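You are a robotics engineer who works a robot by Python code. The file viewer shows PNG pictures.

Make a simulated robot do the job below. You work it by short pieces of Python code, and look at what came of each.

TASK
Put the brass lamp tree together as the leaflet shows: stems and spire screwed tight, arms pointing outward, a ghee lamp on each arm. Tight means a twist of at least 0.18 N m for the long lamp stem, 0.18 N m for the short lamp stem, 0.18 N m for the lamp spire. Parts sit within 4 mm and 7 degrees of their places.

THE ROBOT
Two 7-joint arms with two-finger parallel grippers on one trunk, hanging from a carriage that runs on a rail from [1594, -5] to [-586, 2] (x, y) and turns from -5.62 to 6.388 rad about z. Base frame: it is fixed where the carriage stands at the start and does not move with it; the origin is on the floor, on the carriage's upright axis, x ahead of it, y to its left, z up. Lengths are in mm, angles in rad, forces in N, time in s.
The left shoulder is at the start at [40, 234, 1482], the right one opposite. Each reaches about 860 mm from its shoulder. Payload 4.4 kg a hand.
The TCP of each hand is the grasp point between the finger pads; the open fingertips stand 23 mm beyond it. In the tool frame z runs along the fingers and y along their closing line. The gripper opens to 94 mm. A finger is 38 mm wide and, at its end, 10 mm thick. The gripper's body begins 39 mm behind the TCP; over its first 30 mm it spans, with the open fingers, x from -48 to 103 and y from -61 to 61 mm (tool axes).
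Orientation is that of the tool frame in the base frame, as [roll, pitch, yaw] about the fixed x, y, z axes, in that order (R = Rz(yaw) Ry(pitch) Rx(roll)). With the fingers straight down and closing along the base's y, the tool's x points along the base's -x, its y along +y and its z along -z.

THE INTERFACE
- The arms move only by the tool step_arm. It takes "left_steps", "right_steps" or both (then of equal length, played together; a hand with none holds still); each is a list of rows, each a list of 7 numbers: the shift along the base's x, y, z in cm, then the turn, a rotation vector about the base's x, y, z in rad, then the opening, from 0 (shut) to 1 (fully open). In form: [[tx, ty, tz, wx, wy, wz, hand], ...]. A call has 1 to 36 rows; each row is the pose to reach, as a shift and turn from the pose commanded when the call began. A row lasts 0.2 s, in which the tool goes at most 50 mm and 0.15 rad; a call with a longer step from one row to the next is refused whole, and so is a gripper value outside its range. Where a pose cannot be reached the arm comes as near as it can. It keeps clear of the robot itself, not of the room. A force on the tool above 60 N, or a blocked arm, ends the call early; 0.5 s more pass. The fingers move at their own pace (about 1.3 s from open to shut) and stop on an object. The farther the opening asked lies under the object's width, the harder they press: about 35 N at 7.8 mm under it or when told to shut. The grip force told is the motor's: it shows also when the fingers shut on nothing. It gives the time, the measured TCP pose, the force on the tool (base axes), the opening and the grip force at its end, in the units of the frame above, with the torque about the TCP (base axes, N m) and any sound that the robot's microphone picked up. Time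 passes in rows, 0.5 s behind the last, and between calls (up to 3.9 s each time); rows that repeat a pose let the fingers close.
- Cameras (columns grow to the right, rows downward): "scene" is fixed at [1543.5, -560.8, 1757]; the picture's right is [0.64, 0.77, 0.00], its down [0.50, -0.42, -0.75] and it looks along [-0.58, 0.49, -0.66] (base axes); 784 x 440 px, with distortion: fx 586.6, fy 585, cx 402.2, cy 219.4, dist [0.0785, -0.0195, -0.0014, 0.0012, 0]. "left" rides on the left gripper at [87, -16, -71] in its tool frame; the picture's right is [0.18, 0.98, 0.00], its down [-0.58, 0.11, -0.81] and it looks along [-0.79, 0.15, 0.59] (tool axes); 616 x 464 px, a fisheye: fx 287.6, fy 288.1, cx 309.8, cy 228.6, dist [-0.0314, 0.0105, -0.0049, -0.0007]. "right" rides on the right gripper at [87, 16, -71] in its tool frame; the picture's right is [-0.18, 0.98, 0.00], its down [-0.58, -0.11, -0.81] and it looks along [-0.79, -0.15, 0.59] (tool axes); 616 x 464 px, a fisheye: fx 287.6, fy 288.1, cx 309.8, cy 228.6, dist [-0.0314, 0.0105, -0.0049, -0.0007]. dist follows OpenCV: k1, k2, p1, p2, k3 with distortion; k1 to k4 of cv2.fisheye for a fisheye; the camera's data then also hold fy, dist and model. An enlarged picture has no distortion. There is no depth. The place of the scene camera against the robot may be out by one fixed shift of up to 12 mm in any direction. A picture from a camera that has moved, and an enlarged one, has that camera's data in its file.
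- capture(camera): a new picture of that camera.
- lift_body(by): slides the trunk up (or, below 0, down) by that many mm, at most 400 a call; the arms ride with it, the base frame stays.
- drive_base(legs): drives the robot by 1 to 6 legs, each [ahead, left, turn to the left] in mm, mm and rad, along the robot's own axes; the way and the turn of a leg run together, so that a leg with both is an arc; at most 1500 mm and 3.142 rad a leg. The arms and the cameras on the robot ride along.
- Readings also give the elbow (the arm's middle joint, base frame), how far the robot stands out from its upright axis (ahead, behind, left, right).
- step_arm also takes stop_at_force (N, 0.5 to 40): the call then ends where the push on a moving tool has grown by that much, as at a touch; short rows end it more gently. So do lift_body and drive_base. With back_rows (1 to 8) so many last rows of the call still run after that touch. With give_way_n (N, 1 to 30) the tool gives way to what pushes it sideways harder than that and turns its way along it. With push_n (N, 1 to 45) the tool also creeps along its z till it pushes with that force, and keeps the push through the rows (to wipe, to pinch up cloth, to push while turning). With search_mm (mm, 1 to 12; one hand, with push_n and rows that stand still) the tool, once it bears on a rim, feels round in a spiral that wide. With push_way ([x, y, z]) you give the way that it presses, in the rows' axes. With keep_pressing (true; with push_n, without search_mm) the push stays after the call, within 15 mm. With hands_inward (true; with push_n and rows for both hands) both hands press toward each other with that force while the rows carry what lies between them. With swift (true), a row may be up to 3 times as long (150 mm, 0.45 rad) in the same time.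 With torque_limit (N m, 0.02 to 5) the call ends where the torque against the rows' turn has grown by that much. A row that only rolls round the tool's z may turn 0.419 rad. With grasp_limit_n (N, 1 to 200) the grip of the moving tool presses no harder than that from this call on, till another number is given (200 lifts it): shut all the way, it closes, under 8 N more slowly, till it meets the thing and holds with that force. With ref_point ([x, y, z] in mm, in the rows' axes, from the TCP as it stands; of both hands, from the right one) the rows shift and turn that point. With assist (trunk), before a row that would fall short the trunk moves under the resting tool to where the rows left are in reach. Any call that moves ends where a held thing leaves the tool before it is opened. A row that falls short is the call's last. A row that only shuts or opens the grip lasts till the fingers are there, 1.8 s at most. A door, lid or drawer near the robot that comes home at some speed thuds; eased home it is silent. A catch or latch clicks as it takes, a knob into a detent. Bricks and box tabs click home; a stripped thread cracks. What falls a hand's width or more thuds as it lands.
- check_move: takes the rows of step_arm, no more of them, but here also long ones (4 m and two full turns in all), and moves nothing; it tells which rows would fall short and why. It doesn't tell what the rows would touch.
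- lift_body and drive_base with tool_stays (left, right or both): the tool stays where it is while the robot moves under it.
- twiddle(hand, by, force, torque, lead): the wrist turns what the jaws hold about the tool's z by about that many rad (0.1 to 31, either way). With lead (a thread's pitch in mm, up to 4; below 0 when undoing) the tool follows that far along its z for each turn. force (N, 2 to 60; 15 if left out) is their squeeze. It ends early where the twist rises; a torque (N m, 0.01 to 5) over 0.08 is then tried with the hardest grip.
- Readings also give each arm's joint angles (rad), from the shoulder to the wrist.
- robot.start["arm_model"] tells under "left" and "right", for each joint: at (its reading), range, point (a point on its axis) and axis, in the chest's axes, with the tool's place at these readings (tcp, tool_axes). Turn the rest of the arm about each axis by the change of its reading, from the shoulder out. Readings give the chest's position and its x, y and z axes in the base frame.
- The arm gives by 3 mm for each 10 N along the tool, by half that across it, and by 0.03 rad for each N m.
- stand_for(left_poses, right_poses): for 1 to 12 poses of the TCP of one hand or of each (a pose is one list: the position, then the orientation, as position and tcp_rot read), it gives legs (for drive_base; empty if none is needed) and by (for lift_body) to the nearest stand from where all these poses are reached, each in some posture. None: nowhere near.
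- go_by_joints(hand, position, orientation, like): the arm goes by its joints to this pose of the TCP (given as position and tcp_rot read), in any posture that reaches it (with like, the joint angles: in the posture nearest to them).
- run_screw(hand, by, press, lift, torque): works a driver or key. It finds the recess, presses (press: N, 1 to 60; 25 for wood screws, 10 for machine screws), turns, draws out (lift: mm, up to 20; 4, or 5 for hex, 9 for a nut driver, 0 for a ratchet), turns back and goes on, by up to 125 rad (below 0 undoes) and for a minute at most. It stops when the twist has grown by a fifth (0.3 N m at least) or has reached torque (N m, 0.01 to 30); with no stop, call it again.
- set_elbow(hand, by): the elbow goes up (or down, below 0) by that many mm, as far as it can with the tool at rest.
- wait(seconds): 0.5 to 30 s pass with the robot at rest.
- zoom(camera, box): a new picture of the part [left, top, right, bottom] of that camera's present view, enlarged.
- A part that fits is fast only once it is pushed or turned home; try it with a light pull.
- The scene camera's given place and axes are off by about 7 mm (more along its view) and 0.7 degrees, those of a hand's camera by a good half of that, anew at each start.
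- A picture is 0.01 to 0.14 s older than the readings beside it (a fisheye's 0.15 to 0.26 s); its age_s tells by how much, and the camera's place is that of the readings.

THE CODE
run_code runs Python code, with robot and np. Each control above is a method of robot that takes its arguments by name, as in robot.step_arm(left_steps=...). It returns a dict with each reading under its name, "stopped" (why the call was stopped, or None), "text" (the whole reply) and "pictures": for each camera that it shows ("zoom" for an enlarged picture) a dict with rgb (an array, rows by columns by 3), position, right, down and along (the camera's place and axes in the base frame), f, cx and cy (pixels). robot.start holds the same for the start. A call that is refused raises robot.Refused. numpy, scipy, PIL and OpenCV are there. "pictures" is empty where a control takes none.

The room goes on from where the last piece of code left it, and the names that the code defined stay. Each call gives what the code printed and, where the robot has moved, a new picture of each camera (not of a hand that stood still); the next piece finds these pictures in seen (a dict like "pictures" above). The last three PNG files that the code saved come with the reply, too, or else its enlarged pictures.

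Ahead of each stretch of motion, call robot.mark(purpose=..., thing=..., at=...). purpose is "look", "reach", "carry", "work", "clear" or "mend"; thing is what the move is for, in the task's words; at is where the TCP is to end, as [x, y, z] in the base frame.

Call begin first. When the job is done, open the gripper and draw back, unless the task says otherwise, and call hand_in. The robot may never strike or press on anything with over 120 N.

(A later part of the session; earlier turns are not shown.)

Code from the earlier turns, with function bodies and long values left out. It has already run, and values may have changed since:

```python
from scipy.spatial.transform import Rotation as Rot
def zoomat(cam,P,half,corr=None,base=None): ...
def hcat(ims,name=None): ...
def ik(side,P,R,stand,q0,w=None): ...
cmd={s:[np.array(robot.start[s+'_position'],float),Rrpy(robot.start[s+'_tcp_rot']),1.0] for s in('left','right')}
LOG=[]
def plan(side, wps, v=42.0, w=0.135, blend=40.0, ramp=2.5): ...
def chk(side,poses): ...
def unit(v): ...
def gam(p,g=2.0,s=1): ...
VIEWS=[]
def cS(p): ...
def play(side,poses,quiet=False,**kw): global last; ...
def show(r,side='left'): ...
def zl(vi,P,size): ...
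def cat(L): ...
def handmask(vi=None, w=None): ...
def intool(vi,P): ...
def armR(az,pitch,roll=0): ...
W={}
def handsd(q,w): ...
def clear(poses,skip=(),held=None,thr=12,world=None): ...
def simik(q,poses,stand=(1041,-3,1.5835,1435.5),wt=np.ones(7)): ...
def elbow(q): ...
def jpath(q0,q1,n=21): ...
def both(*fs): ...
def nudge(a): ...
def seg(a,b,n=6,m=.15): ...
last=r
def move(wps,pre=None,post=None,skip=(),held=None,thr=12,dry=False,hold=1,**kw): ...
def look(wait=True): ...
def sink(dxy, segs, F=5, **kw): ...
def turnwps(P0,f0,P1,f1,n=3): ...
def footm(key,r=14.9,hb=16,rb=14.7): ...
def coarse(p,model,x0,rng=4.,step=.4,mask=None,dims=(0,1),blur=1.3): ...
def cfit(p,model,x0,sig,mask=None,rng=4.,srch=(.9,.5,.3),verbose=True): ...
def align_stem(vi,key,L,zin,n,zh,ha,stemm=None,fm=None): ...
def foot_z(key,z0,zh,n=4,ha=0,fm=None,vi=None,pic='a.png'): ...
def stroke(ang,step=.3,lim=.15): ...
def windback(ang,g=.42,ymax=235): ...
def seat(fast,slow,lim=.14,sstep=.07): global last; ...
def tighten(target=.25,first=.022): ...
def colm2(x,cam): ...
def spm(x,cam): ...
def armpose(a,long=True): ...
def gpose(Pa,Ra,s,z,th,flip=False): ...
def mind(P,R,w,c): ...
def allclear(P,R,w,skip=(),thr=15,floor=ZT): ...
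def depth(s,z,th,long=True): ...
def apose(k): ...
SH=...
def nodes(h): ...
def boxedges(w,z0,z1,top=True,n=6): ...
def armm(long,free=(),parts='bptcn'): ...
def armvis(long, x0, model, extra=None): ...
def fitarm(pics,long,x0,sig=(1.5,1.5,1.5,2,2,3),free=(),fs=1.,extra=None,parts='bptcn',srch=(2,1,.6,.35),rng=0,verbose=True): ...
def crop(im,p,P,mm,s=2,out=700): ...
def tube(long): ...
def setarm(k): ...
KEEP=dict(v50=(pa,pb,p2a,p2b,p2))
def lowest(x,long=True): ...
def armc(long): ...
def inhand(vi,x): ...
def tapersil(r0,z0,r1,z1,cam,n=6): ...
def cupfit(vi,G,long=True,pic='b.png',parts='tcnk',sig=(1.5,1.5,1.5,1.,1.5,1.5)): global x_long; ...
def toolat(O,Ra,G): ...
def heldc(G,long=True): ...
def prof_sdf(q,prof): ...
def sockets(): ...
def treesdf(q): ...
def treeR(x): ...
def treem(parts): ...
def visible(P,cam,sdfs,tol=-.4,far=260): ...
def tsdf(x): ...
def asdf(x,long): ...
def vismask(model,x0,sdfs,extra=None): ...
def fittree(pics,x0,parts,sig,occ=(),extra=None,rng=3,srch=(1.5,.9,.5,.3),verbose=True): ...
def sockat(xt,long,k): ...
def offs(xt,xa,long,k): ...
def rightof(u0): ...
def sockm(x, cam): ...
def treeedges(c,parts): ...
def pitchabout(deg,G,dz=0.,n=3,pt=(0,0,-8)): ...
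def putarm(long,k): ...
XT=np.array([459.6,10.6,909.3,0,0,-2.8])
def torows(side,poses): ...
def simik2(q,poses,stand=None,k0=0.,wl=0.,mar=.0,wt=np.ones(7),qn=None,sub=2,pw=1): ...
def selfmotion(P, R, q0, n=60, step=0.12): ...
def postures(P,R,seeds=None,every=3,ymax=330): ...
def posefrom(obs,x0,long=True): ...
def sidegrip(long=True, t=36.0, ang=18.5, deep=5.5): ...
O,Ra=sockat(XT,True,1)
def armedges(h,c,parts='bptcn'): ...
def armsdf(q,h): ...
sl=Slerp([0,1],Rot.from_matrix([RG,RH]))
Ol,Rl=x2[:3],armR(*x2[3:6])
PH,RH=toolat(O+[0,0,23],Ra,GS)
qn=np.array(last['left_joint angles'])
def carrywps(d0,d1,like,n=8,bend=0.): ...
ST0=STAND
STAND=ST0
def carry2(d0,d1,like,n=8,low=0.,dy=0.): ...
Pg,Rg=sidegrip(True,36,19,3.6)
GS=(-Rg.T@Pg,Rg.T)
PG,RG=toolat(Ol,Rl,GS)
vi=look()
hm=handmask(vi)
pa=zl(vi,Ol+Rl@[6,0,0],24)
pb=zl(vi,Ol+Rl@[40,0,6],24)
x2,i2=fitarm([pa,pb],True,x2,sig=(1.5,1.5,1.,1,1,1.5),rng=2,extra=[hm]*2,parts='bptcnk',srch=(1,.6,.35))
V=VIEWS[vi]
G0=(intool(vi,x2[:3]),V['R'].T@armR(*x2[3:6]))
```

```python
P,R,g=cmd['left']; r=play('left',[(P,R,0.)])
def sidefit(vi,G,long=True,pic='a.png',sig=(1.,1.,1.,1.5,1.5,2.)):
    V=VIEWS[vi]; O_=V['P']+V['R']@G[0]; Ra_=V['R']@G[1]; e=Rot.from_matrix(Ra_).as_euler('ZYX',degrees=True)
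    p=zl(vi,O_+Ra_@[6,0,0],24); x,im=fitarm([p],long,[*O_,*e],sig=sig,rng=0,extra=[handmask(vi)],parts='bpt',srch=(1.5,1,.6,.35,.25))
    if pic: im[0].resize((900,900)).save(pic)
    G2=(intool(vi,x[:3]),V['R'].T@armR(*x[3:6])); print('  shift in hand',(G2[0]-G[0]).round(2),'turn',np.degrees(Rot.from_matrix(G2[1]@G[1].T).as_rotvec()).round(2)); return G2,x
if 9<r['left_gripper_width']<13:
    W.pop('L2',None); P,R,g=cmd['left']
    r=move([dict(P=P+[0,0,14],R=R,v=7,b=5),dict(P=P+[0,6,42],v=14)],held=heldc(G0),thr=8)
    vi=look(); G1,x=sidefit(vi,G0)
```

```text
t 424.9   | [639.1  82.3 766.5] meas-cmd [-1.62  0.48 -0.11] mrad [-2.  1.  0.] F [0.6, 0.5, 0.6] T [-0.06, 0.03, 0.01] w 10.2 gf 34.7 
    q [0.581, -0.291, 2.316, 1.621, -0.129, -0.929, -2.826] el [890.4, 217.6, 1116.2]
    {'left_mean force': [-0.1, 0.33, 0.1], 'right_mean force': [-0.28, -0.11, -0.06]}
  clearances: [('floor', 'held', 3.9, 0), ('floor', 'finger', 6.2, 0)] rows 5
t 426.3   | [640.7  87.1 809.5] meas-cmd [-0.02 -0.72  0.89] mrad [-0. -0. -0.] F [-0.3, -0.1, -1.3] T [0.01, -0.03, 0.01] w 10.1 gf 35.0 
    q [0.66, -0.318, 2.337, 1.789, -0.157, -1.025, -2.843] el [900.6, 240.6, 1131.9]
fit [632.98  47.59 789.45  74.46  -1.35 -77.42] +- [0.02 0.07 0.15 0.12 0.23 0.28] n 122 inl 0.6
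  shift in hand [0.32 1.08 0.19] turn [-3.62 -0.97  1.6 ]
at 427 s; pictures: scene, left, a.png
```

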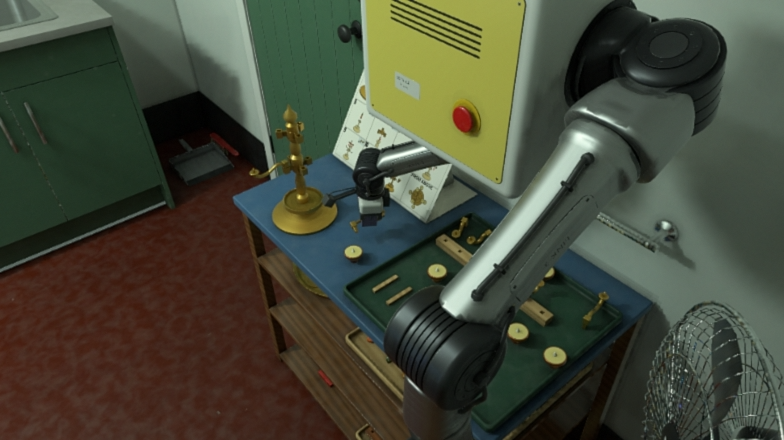

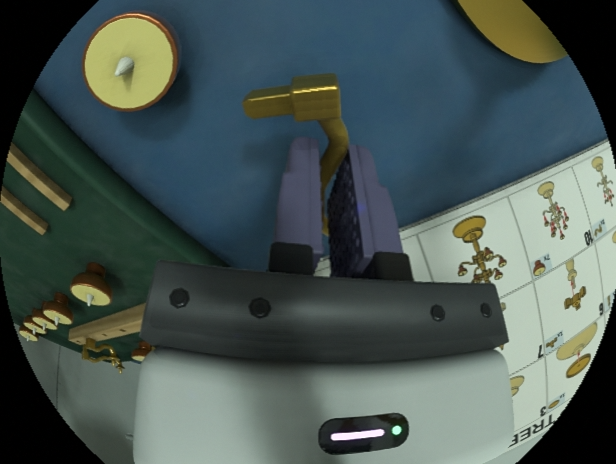

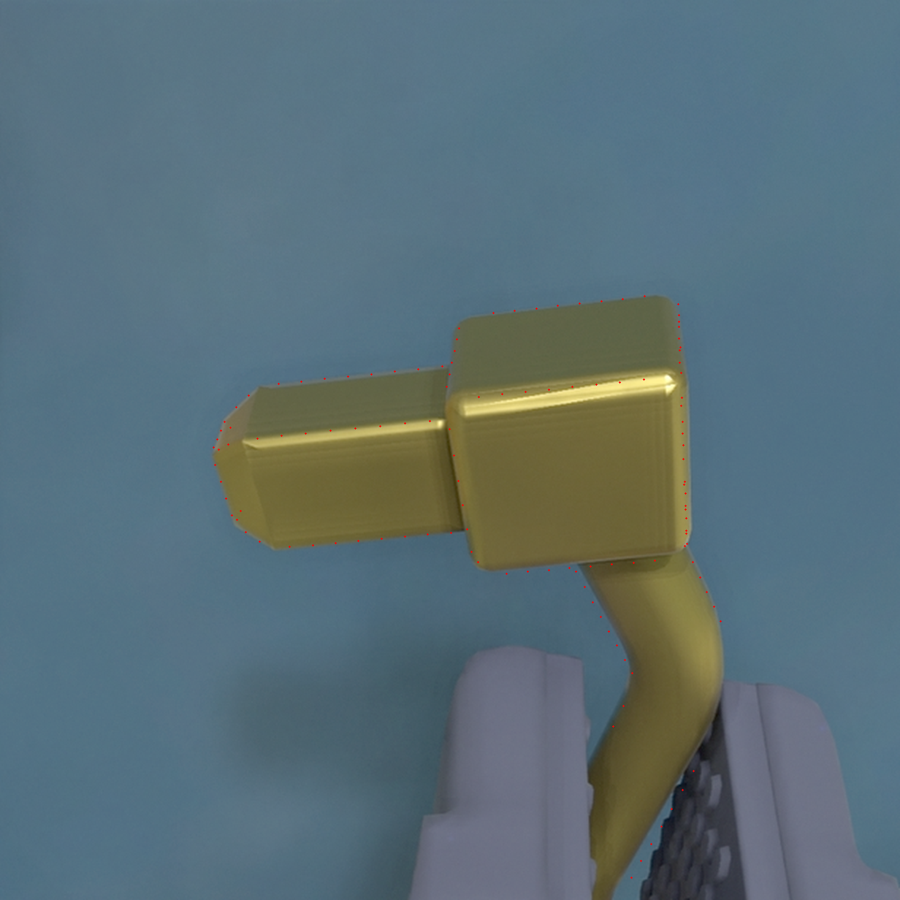

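```python
def rboxsil(w,z0,z1,r,c,n=8):
    lo=np.array([-w+r,-w+r,z0+r]); hi=np.array([w-r,w-r,z1-r]); L=[]
    for ax in range(3):
        i,j=[k for k in range(3) if k!=ax]
        for si in(-1,1):
            for sj in(-1,1):
                a=np.zeros(3); a[i]=hi[i] if si>0 else lo[i]; a[j]=hi[j] if sj>0 else lo[j]; b=a.copy(); a[ax]=lo[ax]; b[ax]=hi[ax]
                v=c-a; v[ax]=0; v=unit(v); nn=np.cross(np.eye(3)[ax],v); d=np.zeros(3); d[i]=si; d[j]=sj; nn*=np.sign(nn@d)
                ok=nn[i]*si>=0 and nn[j]*sj>=0
                o=r*nn if ok else -1.5*d; L.append(seg(a+o,b+o,n,.08))
    return cat(L)
_ae2=armedges
def armedges(h,c,parts='bptcn'):
    rest=parts.replace('B',''); L=[_ae2(h,c,rest)] if rest else []
    if 'B' in parts: L.append(rboxsil(h['hB'],0,h['HB'],h['rB'],c))
    return cat(L)
for L_ in(True,False): SH[L_].update(hB=6.5,HB=15.3,rB=1.)
V=VIEWS[vi]; pq=zl(vi,x[:3]+armR(*x[3:6])@[6,0,0],24); fr=('hB','HB','Ls','Lp','ht','z0','z1','s1','rt')
xx,im=fitarm([pq],True,x,sig=(1,1,1,2,2,2),free=fr,fs=.25,extra=[handmask(vi)],parts='Bpt',srch=(1,.6,.35,.25)); print(dict(zip(fr,xx[6:].round(2))))
xx2,im2=fitarm([pa,pb],True,x2,sig=(1,1,1,2,2,2),free=fr,fs=.25,extra=[hm]*2,parts='Bpt',srch=(1,.6,.35,.25)); print(dict(zip(fr,xx2[6:].round(2))))
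KEEP['side']=(vi,pq,x)
print(cmd['left'][0])
r=robot.drive_base(legs=[[0,-60,0]],tool_stays='left'); last=r; LOG.append(r); show(r); print(r['robot x, y, heading'],r['chest position'],r['stands out'])
vi=look(); p=zl(vi,VIEWS[vi]['P']+VIEWS[vi]['R']@(G1[0]+G1[1]@[6,0,0]),24); hcat([im[0].resize((800,800)),gam(p,1.5,1).resize((800,800))]).save('a.png')
```

```text
fit [633.05  47.43 789.59  75.13  -1.21 -76.76   6.25  15.48  14.91  17.33   2.68   9.31  15.09  20.35   3.78] +- [0.06 0.22 0.42 0.22 0.45 0.43 0.04 0.09 0.2  0.13 0.15 0.14 0.17 0.21 0.04] n 110 inl 0.78
{'hB': np.float64(6.25), 'HB': np.float64(15.48), 'Ls': np.float64(14.91), 'Lp': np.float64(17.33), 'ht': np.float64(2.68), 'z0': np.float64(9.31), 'z1': np.float64(15.09), 's1': np.float64(20.35), 'rt': np.float64(3.78)}
fit [633.39  41.79 747.61  76.9    0.31 -78.67   6.28  15.33  14.81  17.2    2.53   9.67  15.3   20.11   3.98] +- [0.04 0.13 0.26 0.05 0.16 0.22 0.03 0.09 0.2  0.09 0.09 0.09 0.08 0.14 0.02] n 180 inl 0.86
{'hB': np.float64(6.28), 'HB': np.float64(15.33), 'Ls': np.float64(14.81), 'Lp': np.float64(17.2), 'ht': np.float64(2.53), 'z0': np.float64(9.67), 'z1': np.float64(15.3), 's1': np.float64(20.11), 'rt': np.float64(3.98)}
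[640.72  87.82 808.61]
t 428.7   | [641.2  87.1 809.3] meas-cmd [ 0.48 -0.72  0.69] mrad [-0. -0. -0.] F [0.3, -0.1, -0.2] T [0.03, 0.03, 0.0] w 10.1 gf 35.1 
    q [0.637, -0.18, 2.293, 1.703, -0.248, -1.061, -2.824] el [907.0, 237.5, 1123.9]
[1100.7, -0.8, 1.583] [1101.3, -3.9, 1434.9] [329.0, 347.0, 507.0, 293.0]
at 429 s; pictures: scene, right, a.png
```

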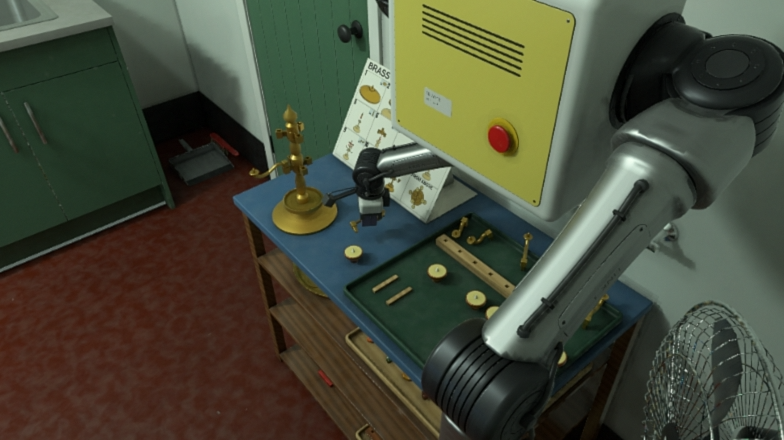

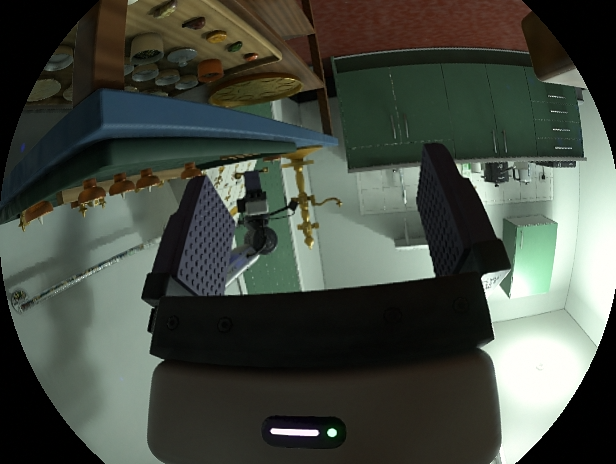

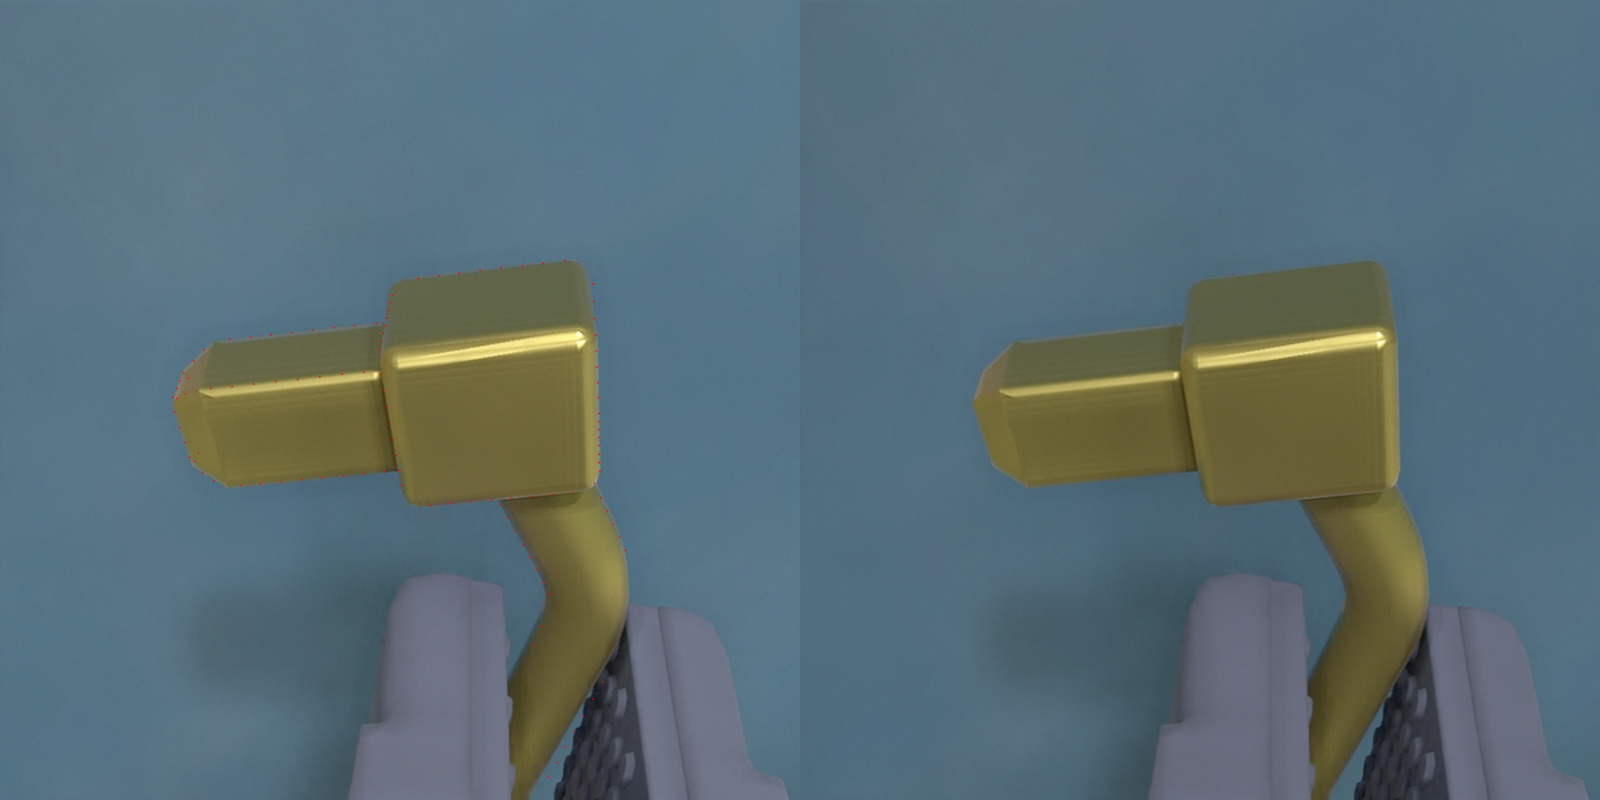

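```python
STAND=(1101,-3.5,1.583,1435.); simik.__defaults__=(STAND,np.ones(7))
for L_ in(True,False): SH[L_].update(hB=6.27,HB=15.35,z0=9.4,Ls=14.85,Lp=17.25,ht=2.6,hb=6.15)
qn=np.array(last['left_joint angles']); P0,R0,_=cmd['left']; G=G1
PH,RH=toolat(O+[0,0,23.5],Ra,G); print(PH)
def carry3(d1,like,n=8,low=0.,dy=0.):
    qb,e,el=ik('left',PH+d1,RH,STAND,like); jp=jpath(qn,qb,n+1); A,B=P0-162*R0[:,2],PH+d1-162*RH[:,2]; w=[]
    for i,(p,R,_) in enumerate(jp[1:]):
        t=(i+1)/n; w.append(dict(P=A+(B-A)*t+162*R[:,2]+np.sin(np.pi*t)*np.array([0,dy,-low]),R=R if i<n-1 else RH,v=22,b=0))
    return w
opts=[([25,20,14],0,50,[.62,-.2,2.35,1.6,-1.35,.85,-1.03]),([30,25,14],15,70,[.62,-.2,2.35,1.6,-1.35,.85,-1.03]),([30,25,14],15,60,[.75,-.1,2.5,1.6,-1.55,1.05,-1.0])]
WS=[]
for d1,low,dy,like in opts:
    w=carry3(np.array(d1),like,low=low,dy=dy)+[dict(P=PH,v=12)]; WS.append(w)
    ps=plan('left',w+[dict(P=PH-[0,0,23])],w=.11); print(d1,low,dy,len(ps),chk('left',ps)); clear(ps[:-4],(),heldc(G),30)
    qs=simik2(qn,ps); print('   ',qs[-1],elbow(qs[-1]),'q2min',qs[:,1].min().round(2),abs(np.diff(qs,axis=0)).max().round(2),'ymax',max(elbow(q)[1] for q in qs).round())
```

```text
[480.66  81.22 940.31]
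[25, 20, 14] 0 50 25 left hand would fall short: row 17 (row 17: the arm would meet the robot's body; short by 9.0 mm and 0.087 rad; another posture of the arm reaches the last pose; with assist the robot looks for a place from which the rows are in reach)
  clearances: [('hub4', 'held', 16.5, 15), ('ss', 'held', 27.8, 17), ('hub4', 'finger', 27.8, 14), ('lamp1', 'held', 29.9, 0)] rows 21
    [ 0.14 -0.27  1.64  1.49 -0.31  0.31 -1.71] [ 936.12   84.66 1069.34] q2min -0.37 0.12 ymax 297.0
[30, 25, 14] 15 70 26 left hand would fall short: row 19 (row 19: the arm would meet the robot's body; short by 7.0 mm and 0.087 rad; another posture of the arm reaches the last pose; with assist the robot looks for a place from which the rows are in reach)
  clearances: [('hub4', 'held', 18.2, 21)] rows 22
    [ 0.18 -0.27  1.7   1.49 -0.46  0.33 -1.59] [ 934.84   96.43 1070.93] q2min -0.38 0.14 ymax 305.0
[30, 25, 14] 15 60 26 left hand would fall short: row 18 (row 18: the arm would meet the robot's body; short by 11.0 mm and 0.105 rad; another posture of the arm reaches the last pose; with assist the robot looks for a place from which the rows are in reach)
  clearances: [('hub4', 'held', 19.6, 21), ('lamp1', 'held', 29.7, 1)] rows 22
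    [ 0.2  -0.27  1.73  1.49 -0.56  0.34 -1.52] [ 933.65  104.21 1072.14] q2min -0.38 0.15 ymax 307.0
at 429 s; pictures: scene
```

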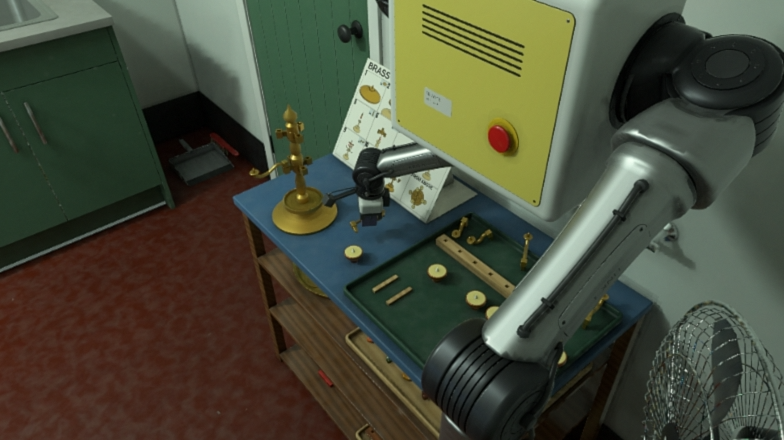

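```python
import io,contextlib,time
def carry4(d1,like,n=8,off=(0,0,0),tw=(0,0,0)):
    qb,e,el=ik('left',PH+d1,RH,STAND,like); jp=jpath(qn,qb,n+1); A,B=P0-162*R0[:,2],PH+d1-162*RH[:,2]; w=[]
    for i,(p,R,_) in enumerate(jp[1:]):
        t=(i+1)/n; s=np.sin(np.pi*t); R=Rot.from_rotvec(s*np.array(tw)).as_matrix()@R
        w.append(dict(P=A+(B-A)*t+162*R[:,2]+s*np.array(off),R=R if i<n-1 else RH,v=22,b=0))
    return w
rng=np.random.default_rng(1); good=[]; t0=time.time()
for it in range(40):
    d1=np.array([rng.uniform(10,35),rng.uniform(15,60),12]); off=[rng.uniform(-25,0),rng.uniform(0,70),rng.uniform(-25,0)]; tw=rng.uniform(-.3,.3,3)*[1,.3,1]
    w=carry4(d1,[.62,-.2,2.35,1.6,-1.35,.85,-1.03],off=off,tw=tw)+[dict(P=PH,v=14)]; ps=plan('left',w+[dict(P=PH-[0,0,23])],w=.12); t=chk('left',ps)
    if 'every row' in t:
        qs=simik2(qn,ps); print(it,d1.round(),np.round(off),tw.round(2),len(ps),qs[-1],'ymax',max(elbow(q)[1] for q in qs).round(),'q2min',qs[:,1].min().round(2)); clear(ps[:-6],(),heldc(G),25); good.append((it,w))
    if time.time()-t0>100: break
print(len(good))
```

```text
21 [15. 59. 12.] [-6. 25. -9.] [-0.07 -0.02  0.  ] 25 [ 0.16 -0.27  1.67  1.49 -0.4   0.32 -1.63] ymax 291.0 q2min -0.34
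  clearances: [('hub4', 'held', 15.0, 13)] rows 19
1
at 429 s; pictures: scene
```

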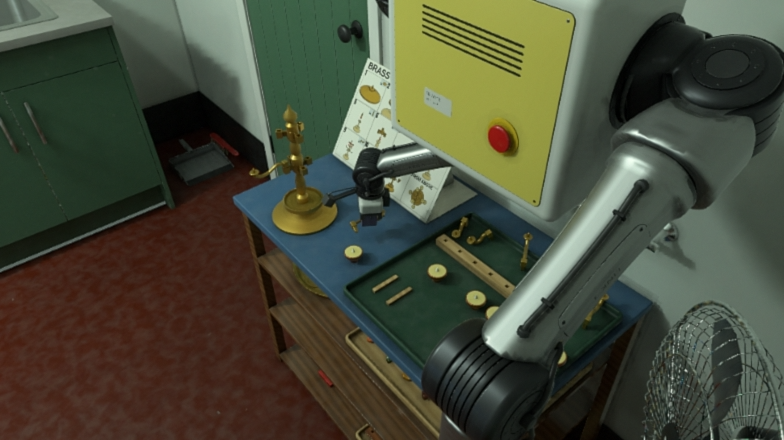

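```python
good=[]; t0=time.time()
for it in range(50):
    d1=np.array([rng.uniform(0,22),rng.uniform(65,100),rng.uniform(0,12)]); off=[rng.uniform(-15,0),rng.uniform(20,50),rng.uniform(-20,0)]; tw=np.array([-.07,-.02,0])+rng.uniform(-.1,.1,3)*[1,.3,1]
    w=carry4(d1,[.62,-.2,2.35,1.6,-1.35,.85,-1.03],off=off,tw=tw); ps=plan('left',w+[dict(P=PH,v=14),dict(P=PH-[0,0,23])],w=.12); t=chk('left',ps)
    if 'every row' in t:
        qs=simik2(qn,ps); print(it,d1.round(),np.round(off),tw.round(2),len(ps),qs[-1],'ymax',max(elbow(q)[1] for q in qs).round(),'q2min',qs[:,1].min().round(2)); clear(plan('left',w,w=.12),(),heldc(G),40); good.append((it,w))
    if time.time()-t0>100 or len(good)>7: break
print(len(good),it)
```

```text
2 [18. 94.  2.] [ -6.  26. -15.] [-0.07 -0.02 -0.  ] 27 [ 0.18 -0.27  1.7   1.49 -0.46  0.33 -1.59] ymax 294.0 q2min -0.32
  clearances: [('lamp1', 'held', 29.9, 0), ('hub4', 'held', 34.1, 11), ('floor', 'held', 35.6, 3), ('floor', 'finger', 38.7, 3)] rows 19
10 [21. 71.  7.] [-14.  23. -16.] [ 0.03 -0.01  0.07] 25 [ 0.16 -0.27  1.66  1.49 -0.37  0.32 -1.66] ymax 289.0 q2min -0.34
  clearances: [('hub4', 'held', 16.8, 12), ('hub4', 'finger', 29.5, 12), ('lamp1', 'held', 29.9, 0), ('ss', 'held', 35.8, 13), ('floor', 'held', 36.6, 3), ('floor', 'finger', 38.4, 3), ('ls', 'held', 39.4, 12)] rows 19
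11 [ 1. 89.  5.] [ -9.  41. -14.] [-0.07 -0.03 -0.02] 26 [ 0.2  -0.27  1.72  1.49 -0.54  0.34 -1.53] ymax 301.0 q2min -0.29
  clearances: [('hub4', 'held', 27.3, 12), ('lamp1', 'held', 30.3, 0), ('floor', 'held', 36.3, 3), ('floor', 'finger', 39.2, 2)] rows 19
12 [12. 71.  3.] [-9. 34. -4.] [-0.04 -0.02  0.07] 26 [ 0.2  -0.27  1.73  1.49 -0.55  0.34 -1.52] ymax 305.0 q2min -0.31
  clearances: [('hub4', 'held', 20.3, 12), ('lamp1', 'held', 30.0, 0), ('hub4', 'finger', 31.1, 13), ('ss', 'held', 35.7, 13)] rows 20
14 [ 9. 97. 10.] [-12.  25.  -2.] [-0.14 -0.   -0.04] 27 [ 0.18 -0.27  1.7   1.49 -0.48  0.33 -1.57] ymax 299.0 q2min -0.31
  clearances: [('hub4', 'held', 23.1, 10), ('lamp1', 'held', 30.3, 0), ('hub4', 'finger', 35.9, 10)] rows 19
16 [ 6. 90. 12.] [-4. 41. -6.] [-0.01 -0.03  0.03] 26 [ 0.18 -0.27  1.69  1.49 -0.45  0.32 -1.6 ] ymax 307.0 q2min -0.3
  clearances: [('lamp1', 'held', 30.4, 0), ('hub4', 'held', 35.1, 13)] rows 19
18 [ 6. 66.  3.] [ -3.  21. -17.] [-0.11 -0.02 -0.03] 25 [ 0.17 -0.27  1.68  1.49 -0.43  0.32 -1.61] ymax 284.0 q2min -0.3
  clearances: [('hub4', 'held', 9.9, 12), ('hub4', 'finger', 23.0, 13), ('ss', 'held', 26.6, 13), ('lamp1', 'held', 29.0, 1), ('ls', 'held', 30.6, 13), ('floor', 'held', 34.8, 3), ('floor', 'finger', 38.4, 3), ('ls', 'finger', 38.5, 11)] rows 20
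20 [ 9. 66.  2.] [ -4.  23. -14.] [-0.12 -0.01 -0.03] 25 [ 0.17 -0.27  1.69  1.49 -0.44  0.32 -1.6 ] ymax 286.0 q2min -0.31
  clearances: [('hub4', 'held', 12.0, 12), ('hub4', 'finger', 25.5, 13), ('ss', 'held', 29.1, 13), ('lamp1', 'held', 29.4, 1), ('ls', 'held', 33.9, 13), ('floor', 'held', 36.0, 3), ('floor', 'finger', 39.6, 3)] rows 20
8 20
at 429 s; pictures: scene
```

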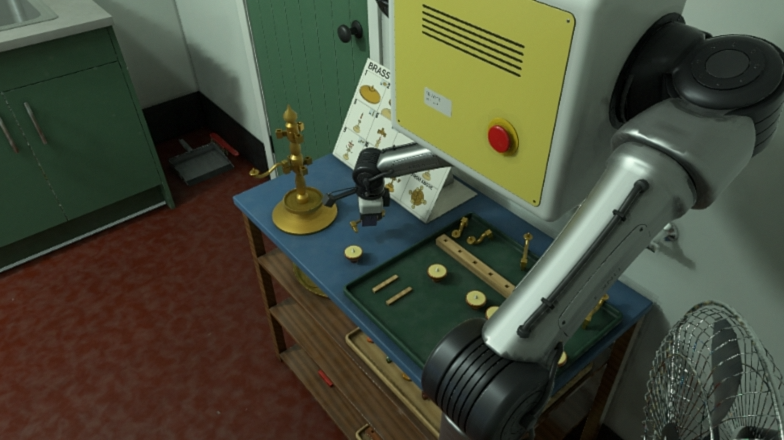

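```python
w=dict(good)[16]; w[-1]['b']=20
robot.mark(purpose='carry',thing='long lamp arm',at=[float(v) for v in (PH-[0,0,23]).round()])
r=move(w+[dict(P=PH+[0,30,2],v=18)],held=heldc(G),thr=20,w=.12); print(r['stands out'])
vi=look(); G2,x=sidefit(vi,G,pic=None)
p=zl(vi,O+[0,12,8],42); ps_=zoomat('scene',O+[0,20,15],36,cS); hcat([gam(p,1.5,1),gam(ps_,1.5,1)]).save('a.png')
```

```text
clearances: [] rows 22
t 433.9   | [479.8 110.9 943.2] meas-cmd [-0.86 -0.32  0.89] mrad [-2.  2. -3.] F [-0.1, 1.5, -1.8] T [0.0, -0.06, -0.01] w 10.2 gf 34.7 
    q [0.417, -0.248, 1.932, 1.574, -1.094, 0.414, -1.166] el [928.2, 176.8, 1093.3]
[274.0, 347.0, 645.0, 293.0]
fit [459.4   72.42 935.2   88.49  -0.53  -0.2 ] +- [0.14 0.08 0.03 0.24 0.12 0.27] n 126 inl 0.64
  shift in hand [-0.62 -0.45  1.15] turn [ 0.72  1.3  -0.73]
at 434 s; pictures: scene, left, a.png
```

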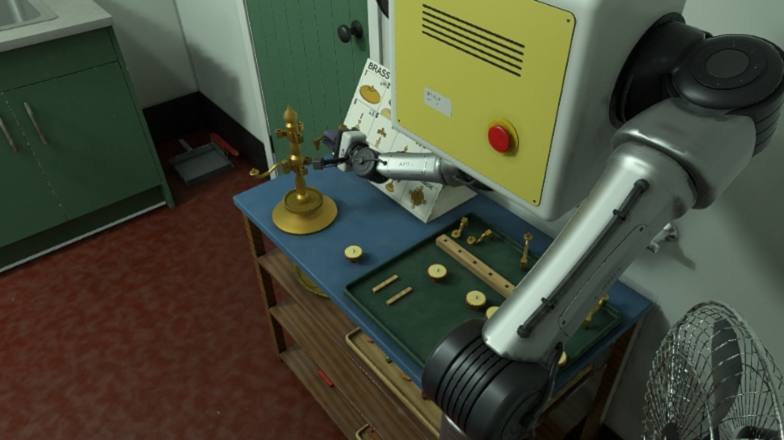

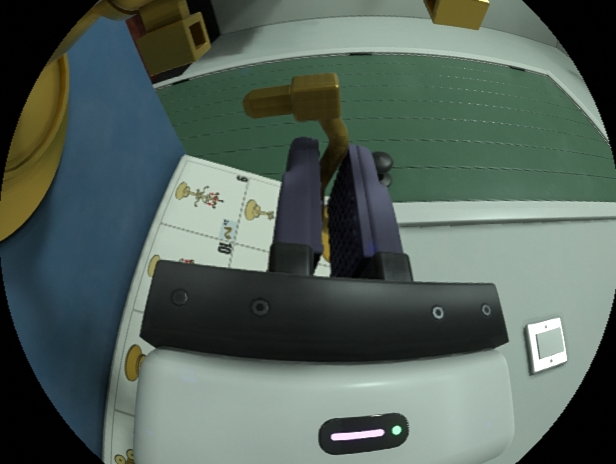

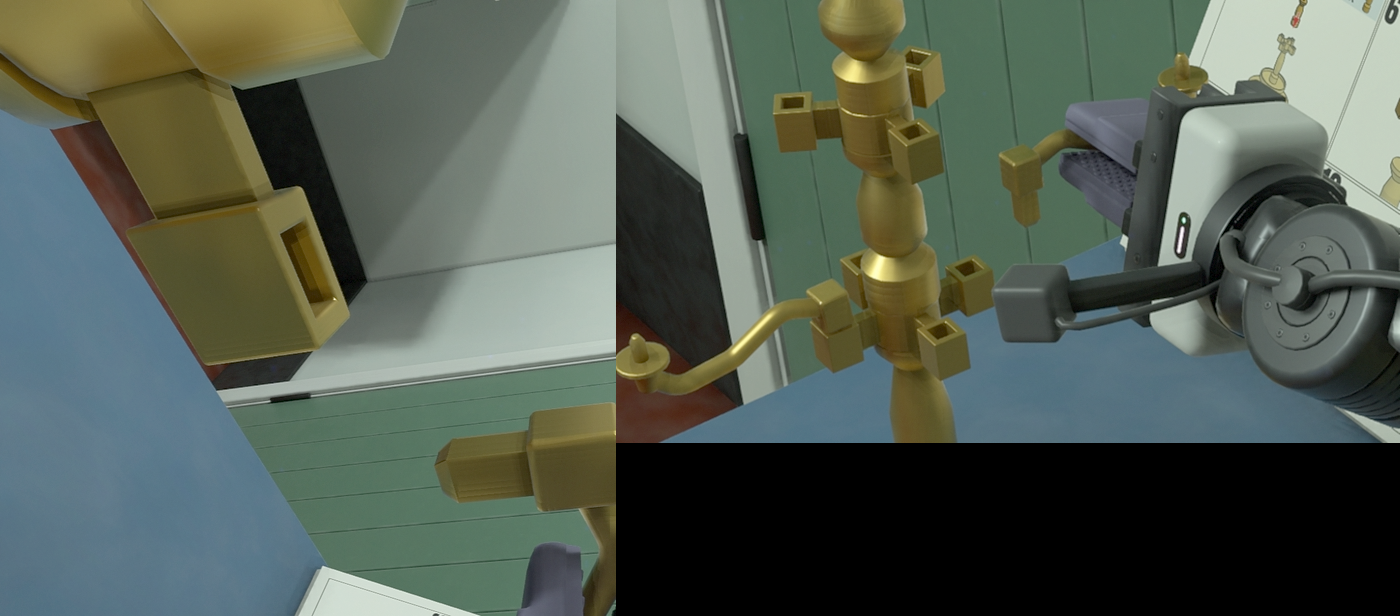

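```python
def fuse(ms,wts=None):
    # ms: (offset in socket frame, unit view ray in socket frame); use only what lies across each ray
    A=np.zeros((3,3)); b=np.zeros(3)
    for i,(d,u) in enumerate(ms): M=(np.eye(3)-.995*np.outer(u,u))*(wts[i] if wts else 1); A+=M; b+=M@d
    d=np.linalg.solve(A,b); print('  fused',d.round(2),'misfit',[float(np.linalg.norm((np.eye(3)-np.outer(u,u))@(d-e)).round(2)) for e,u in ms]); return d
def rayin(p,xt,long,k): O_,R_=sockat(xt,long,k); return R_.T@unit(p['position']-O_)
def camboxmask(vi):
    V=VIEWS[vi]; hm=handmask(vi)
    def f(P,p):
        if np.linalg.norm(p['position']-V['P'])<150: return hm(P,p)
        def sd(Q): d=handsd((Q-V['P'])@V['R'],last['left_gripper_width']); return np.min([d[k] for k in('body','box','flange','cam','wrist')],0)
        return hm(P,p)&visible(P,p['position'],[(sd,0.)])
    return f
def measure_side(vi,G,long,k,xt0,scene=True):
    G2,xa=sidefit(vi,G,long,pic=None); O_,R_=sockat(xt0,long,k); cm=camboxmask(vi); occ=[(asdf(xa,long),.5)]
    p=zl(vi,O_+R_@[-4,0,-8],26); xt,it=fittree([p],xt0,'4s' if long else '3',[1.5,1.5,1.5,.4,.4,.4],occ=occ,extra=cm,rng=0,srch=(2.5,1.5,.9,.5,.3)); dh,eh=offs(xt,xa,long,k)
    ms=[(dh,rayin(p,xt,long,k))]; ims=[it[0].resize((700,700))]
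    if scene:
        ps_=zoomat('scene',O_+[0,5,10],36,cS); xs,is_=fittree([ps_],XS,'s43',[1,1,.05,.05,.05,1],occ=occ,extra=cm,rng=1.5)
        x0=xa.copy(); x0[:3]+=xs[:3]-xt[:3]; xas,ia=fitarm([ps_],long,x0,sig=(1,1,.5,1,1,1.5),parts='Bptcn',extra=[both(cm,lambda P,p: visible(P,p['position'],[(tsdf(xs),None)]))],rng=2.5,srch=(1,.6,.35)); ds,es=offs(xs,xas,long,k)
        ms.append((ds,rayin(ps_,xs,long,k))); ims.append(crop(ia[0],ps_,O_+R_@[10,0,8],40))
    hcat(ims).save('a.png'); return fuse(ms),eh,G2,xt,xa
XS=np.array([459.76,10.23,910.3,0,0,-2.75])
d,e,G2,xt,xa=measure_side(vi,G2,True,1,XT)
```

```text
fit [459.25  72.51 935.25  88.92  -0.68  -0.09] +- [0.14 0.08 0.03 0.23 0.12 0.27] n 124 inl 0.65
  shift in hand [-0.07  0.08  0.15] turn [ 0.03  0.43 -0.17]
fit [459.04  10.85 910.23  -0.26   0.06  -2.8 ] +- [0.19 0.02 0.11 0.11 0.3  0.13] n 82 inl 0.93
  peg tip - socket (radial, sideways, height) [30.78  2.78  8.01] yaw/pitch/roll [ 1.72 -0.94 -0.15]
fit [460.35  10.19 910.3   -0.02   0.01  -2.57] +- [0.12 0.07 0.05 0.03 0.04 0.1 ] n 472 inl 0.75
fit [459.27  71.76 935.33  89.01   0.08  -0.73] +- [0.54 0.32 0.39 0.35 0.37 0.73] n 134 inl 0.82
  peg tip - socket (radial, sideways, height) [30.44  3.63  7.75] yaw/pitch/roll [ 1.58  0.06 -0.74]
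  fused [30.94  4.45  7.17] misfit [0.1, 0.1]
at 434 s; pictures: a.png
```

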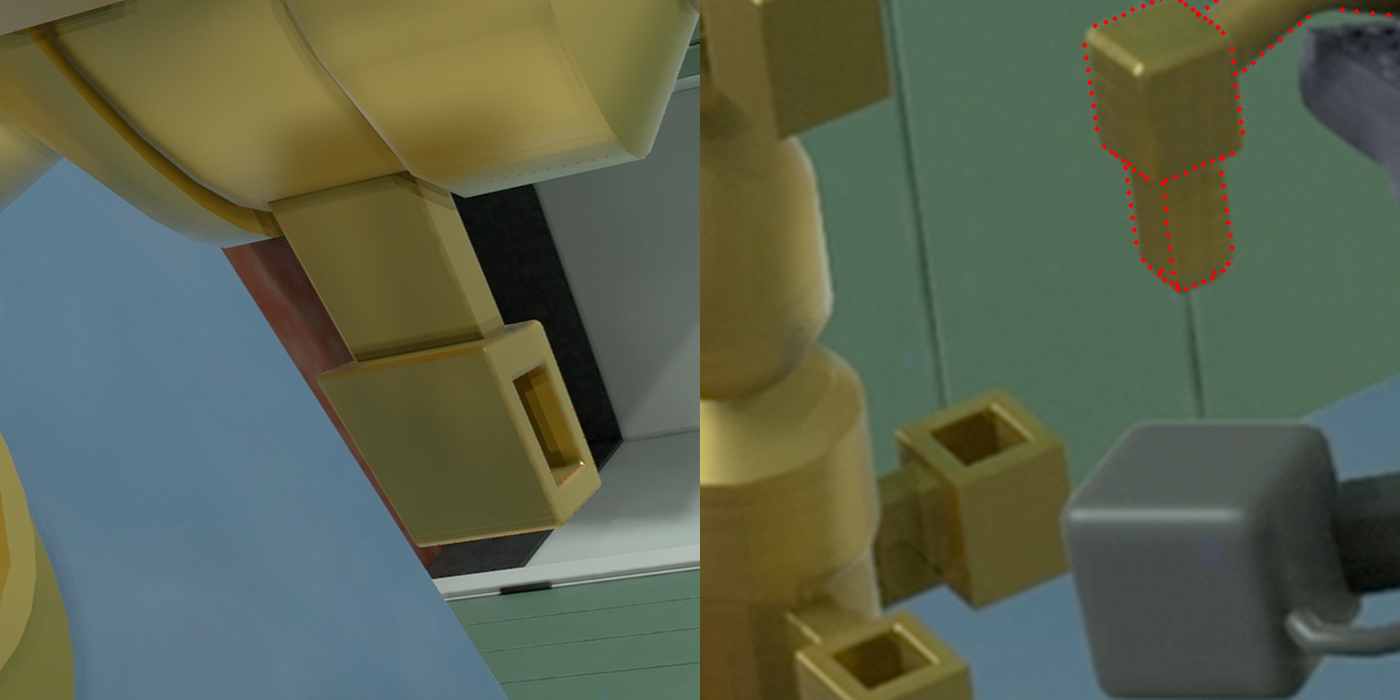

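```python
def correct(vi,xt,xa,long,k,d,e,h,fr=(1,1,1)):
    # tool pose that puts the peg's tip h above the socket, squared up; applied as a change to the commanded pose
    O_,R_=sockat(xt,long,k); V=VIEWS[vi]; tip=xa[:3]+armR(*xa[3:6])@[0,0,-17.3]
    Q=R_@Rot.from_euler('ZYX',np.array(e)*fr,degrees=True).inv().as_matrix()@R_.T
    P,R,g=cmd['left']; return P+(Q@(V['P']-tip)-(V['P']-tip))+R_@(np.array([0,0,h])-d),Q@R
P1,R1=correct(vi,xt,xa,True,1,np.array([30.8,3.8,7.5]),[1.6,-.4,-.4],3.5)
r=move([dict(P=P1+[0,6,2],R=R1,v=9,b=3),dict(P=P1,v=4)],held=heldc(G2),thr=10)
vi=look(); d,e,G2,xt,xa=measure_side(vi,G2,True,1,xt)
```

```text
clearances: [('hub4', 'held', 2.8, 4)] rows 5
t 435.7   | [483.1  80.5 937.9] meas-cmd [-1.1   0.68 -0.13] mrad [-0. -2.  0.] F [0.3, 0.3, -0.5] T [0.02, 0.0, 0.03] w 10.2 gf 35.0 
    q [0.398, -0.236, 2.009, 1.58, -1.23, 0.496, -1.018] el [924.6, 166.7, 1091.9]
fit [462.6   41.21 931.44  86.95   0.63  -0.39] +- [0.13 0.08 0.04 0.22 0.12 0.28] n 125 inl 0.62
  shift in hand [ 0.56  0.2  -0.77] turn [ 0.28 -0.65  1.03]
fit [458.86  11.01 909.04   0.1    0.22  -2.84] +- [0.09 0.04 0.07 0.1  0.11 0.05] n 136 inl 0.74
  peg tip - socket (radial, sideways, height) [-0.83 -2.33  5.06] yaw/pitch/roll [-0.21  0.72 -0.62]
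fit [460.33  10.28 910.3   -0.02   0.01  -2.46] +- [0.12 0.07 0.05 0.03 0.04 0.1 ] n 385 inl 0.79
fit [462.73  40.78 932.59  87.73   1.97  -2.16] +- [0.54 0.31 0.39 0.32 0.21 0.66] n 137 inl 0.84
  peg tip - socket (radial, sideways, height) [-1.01 -1.75  5.03] yaw/pitch/roll [ 0.18  1.96 -2.16]
  fused [-0.71 -1.62  4.83] misfit [0.22, 0.22]
at 436 s; pictures: scene, left, a.png
```

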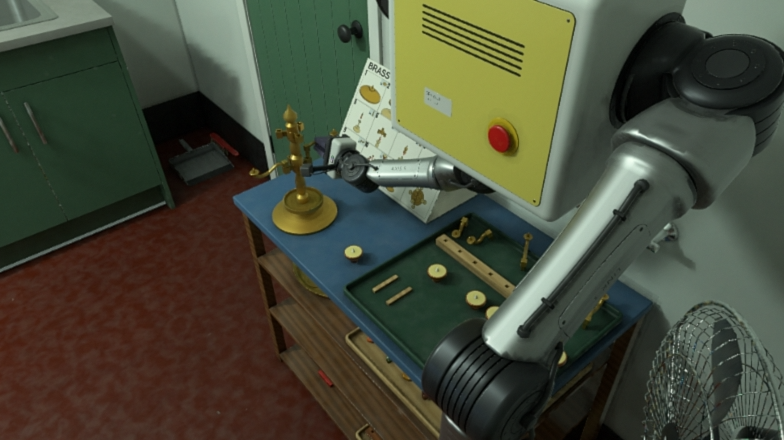

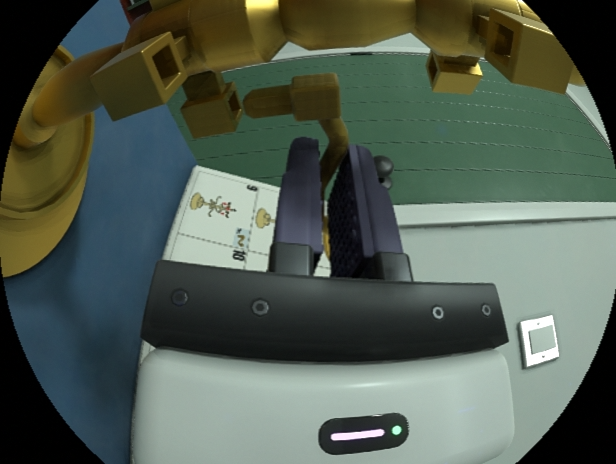

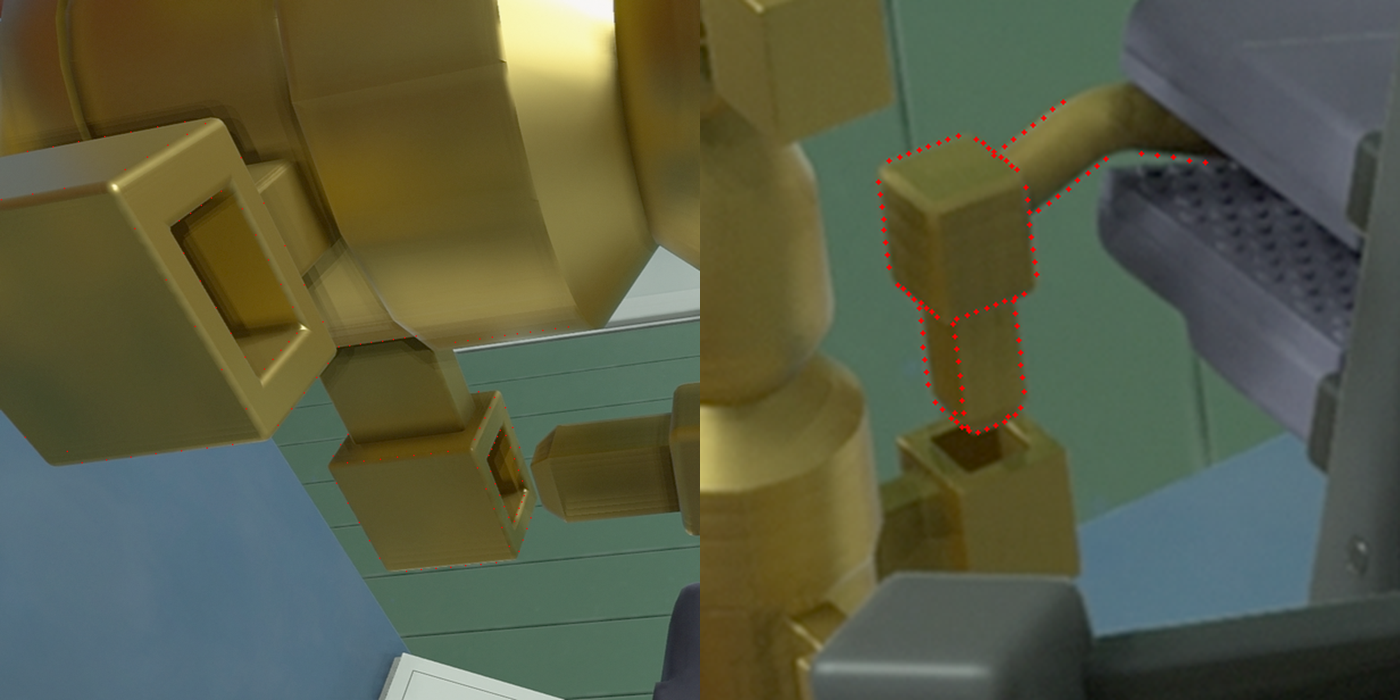

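```python
P1,R1=correct(vi,xt,xa,True,1,d,[0,.8,-.8],2.5)
r=play('left',[(P1,R1,0.)]*1+[(P1+[0,0,-z],R1,0.) for z in np.r_[np.arange(1,7,1.),np.arange(7.5,22.1,1.5)]],stop_at_force=8)
vi=look(); print(last['left_force'],last['left_torque']); d,e,G3,xt,xa=measure_side(vi,G2,True,1,xt)
```

```text
t 439.8   | [480.6  79.9 916.7] meas-cmd [-2.34 -0.35  1.7 ] mrad [-8.  2.  2.] F [2.8, 0.1, 3.3] T [-0.13, 0.1, 0.07] w 10.2 gf 34.7 
    q [0.417, -0.187, 2.073, 1.478, -1.175, 0.588, -1.114] el [906.3, 171.5, 1089.1]
[1.0, 0.8, 3.1] [-0.15, 0.06, 0.07]
fit [460.75  40.61 909.71  84.09   1.18   1.3 ] +- [0.19 0.1  0.03 0.27 0.15 0.26] n 106 inl 0.48
  shift in hand [ 0.41 -0.42 -0.2 ] turn [-1.51 -2.65  0.95]
fit [458.63  10.48 909.1    0.1   -0.03  -2.87] +- [0.08 0.04 0.07 0.08 0.11 0.06] n 113 inl 0.67
  peg tip - socket (radial, sideways, height) [ -1.17  -0.2  -16.74] yaw/pitch/roll [-3.04  1.29  1.32]
fit [460.34  10.27 910.3   -0.01   0.01  -2.49] +- [0.13 0.07 0.05 0.04 0.04 0.1 ] n 420 inl 0.72
fit [460.2   41.57 910.84  84.94   0.87   1.11] +- [0.55 0.31 0.4  0.48 0.33 1.23] n 102 inl 0.62
  peg tip - socket (radial, sideways, height) [  0.01   1.84 -16.75] yaw/pitch/roll [-2.57  0.86  1.1 ]
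  fused [  0.17   2.3  -17.11] misfit [0.07, 0.07]
at 441 s; pictures: scene, left, a.png
```

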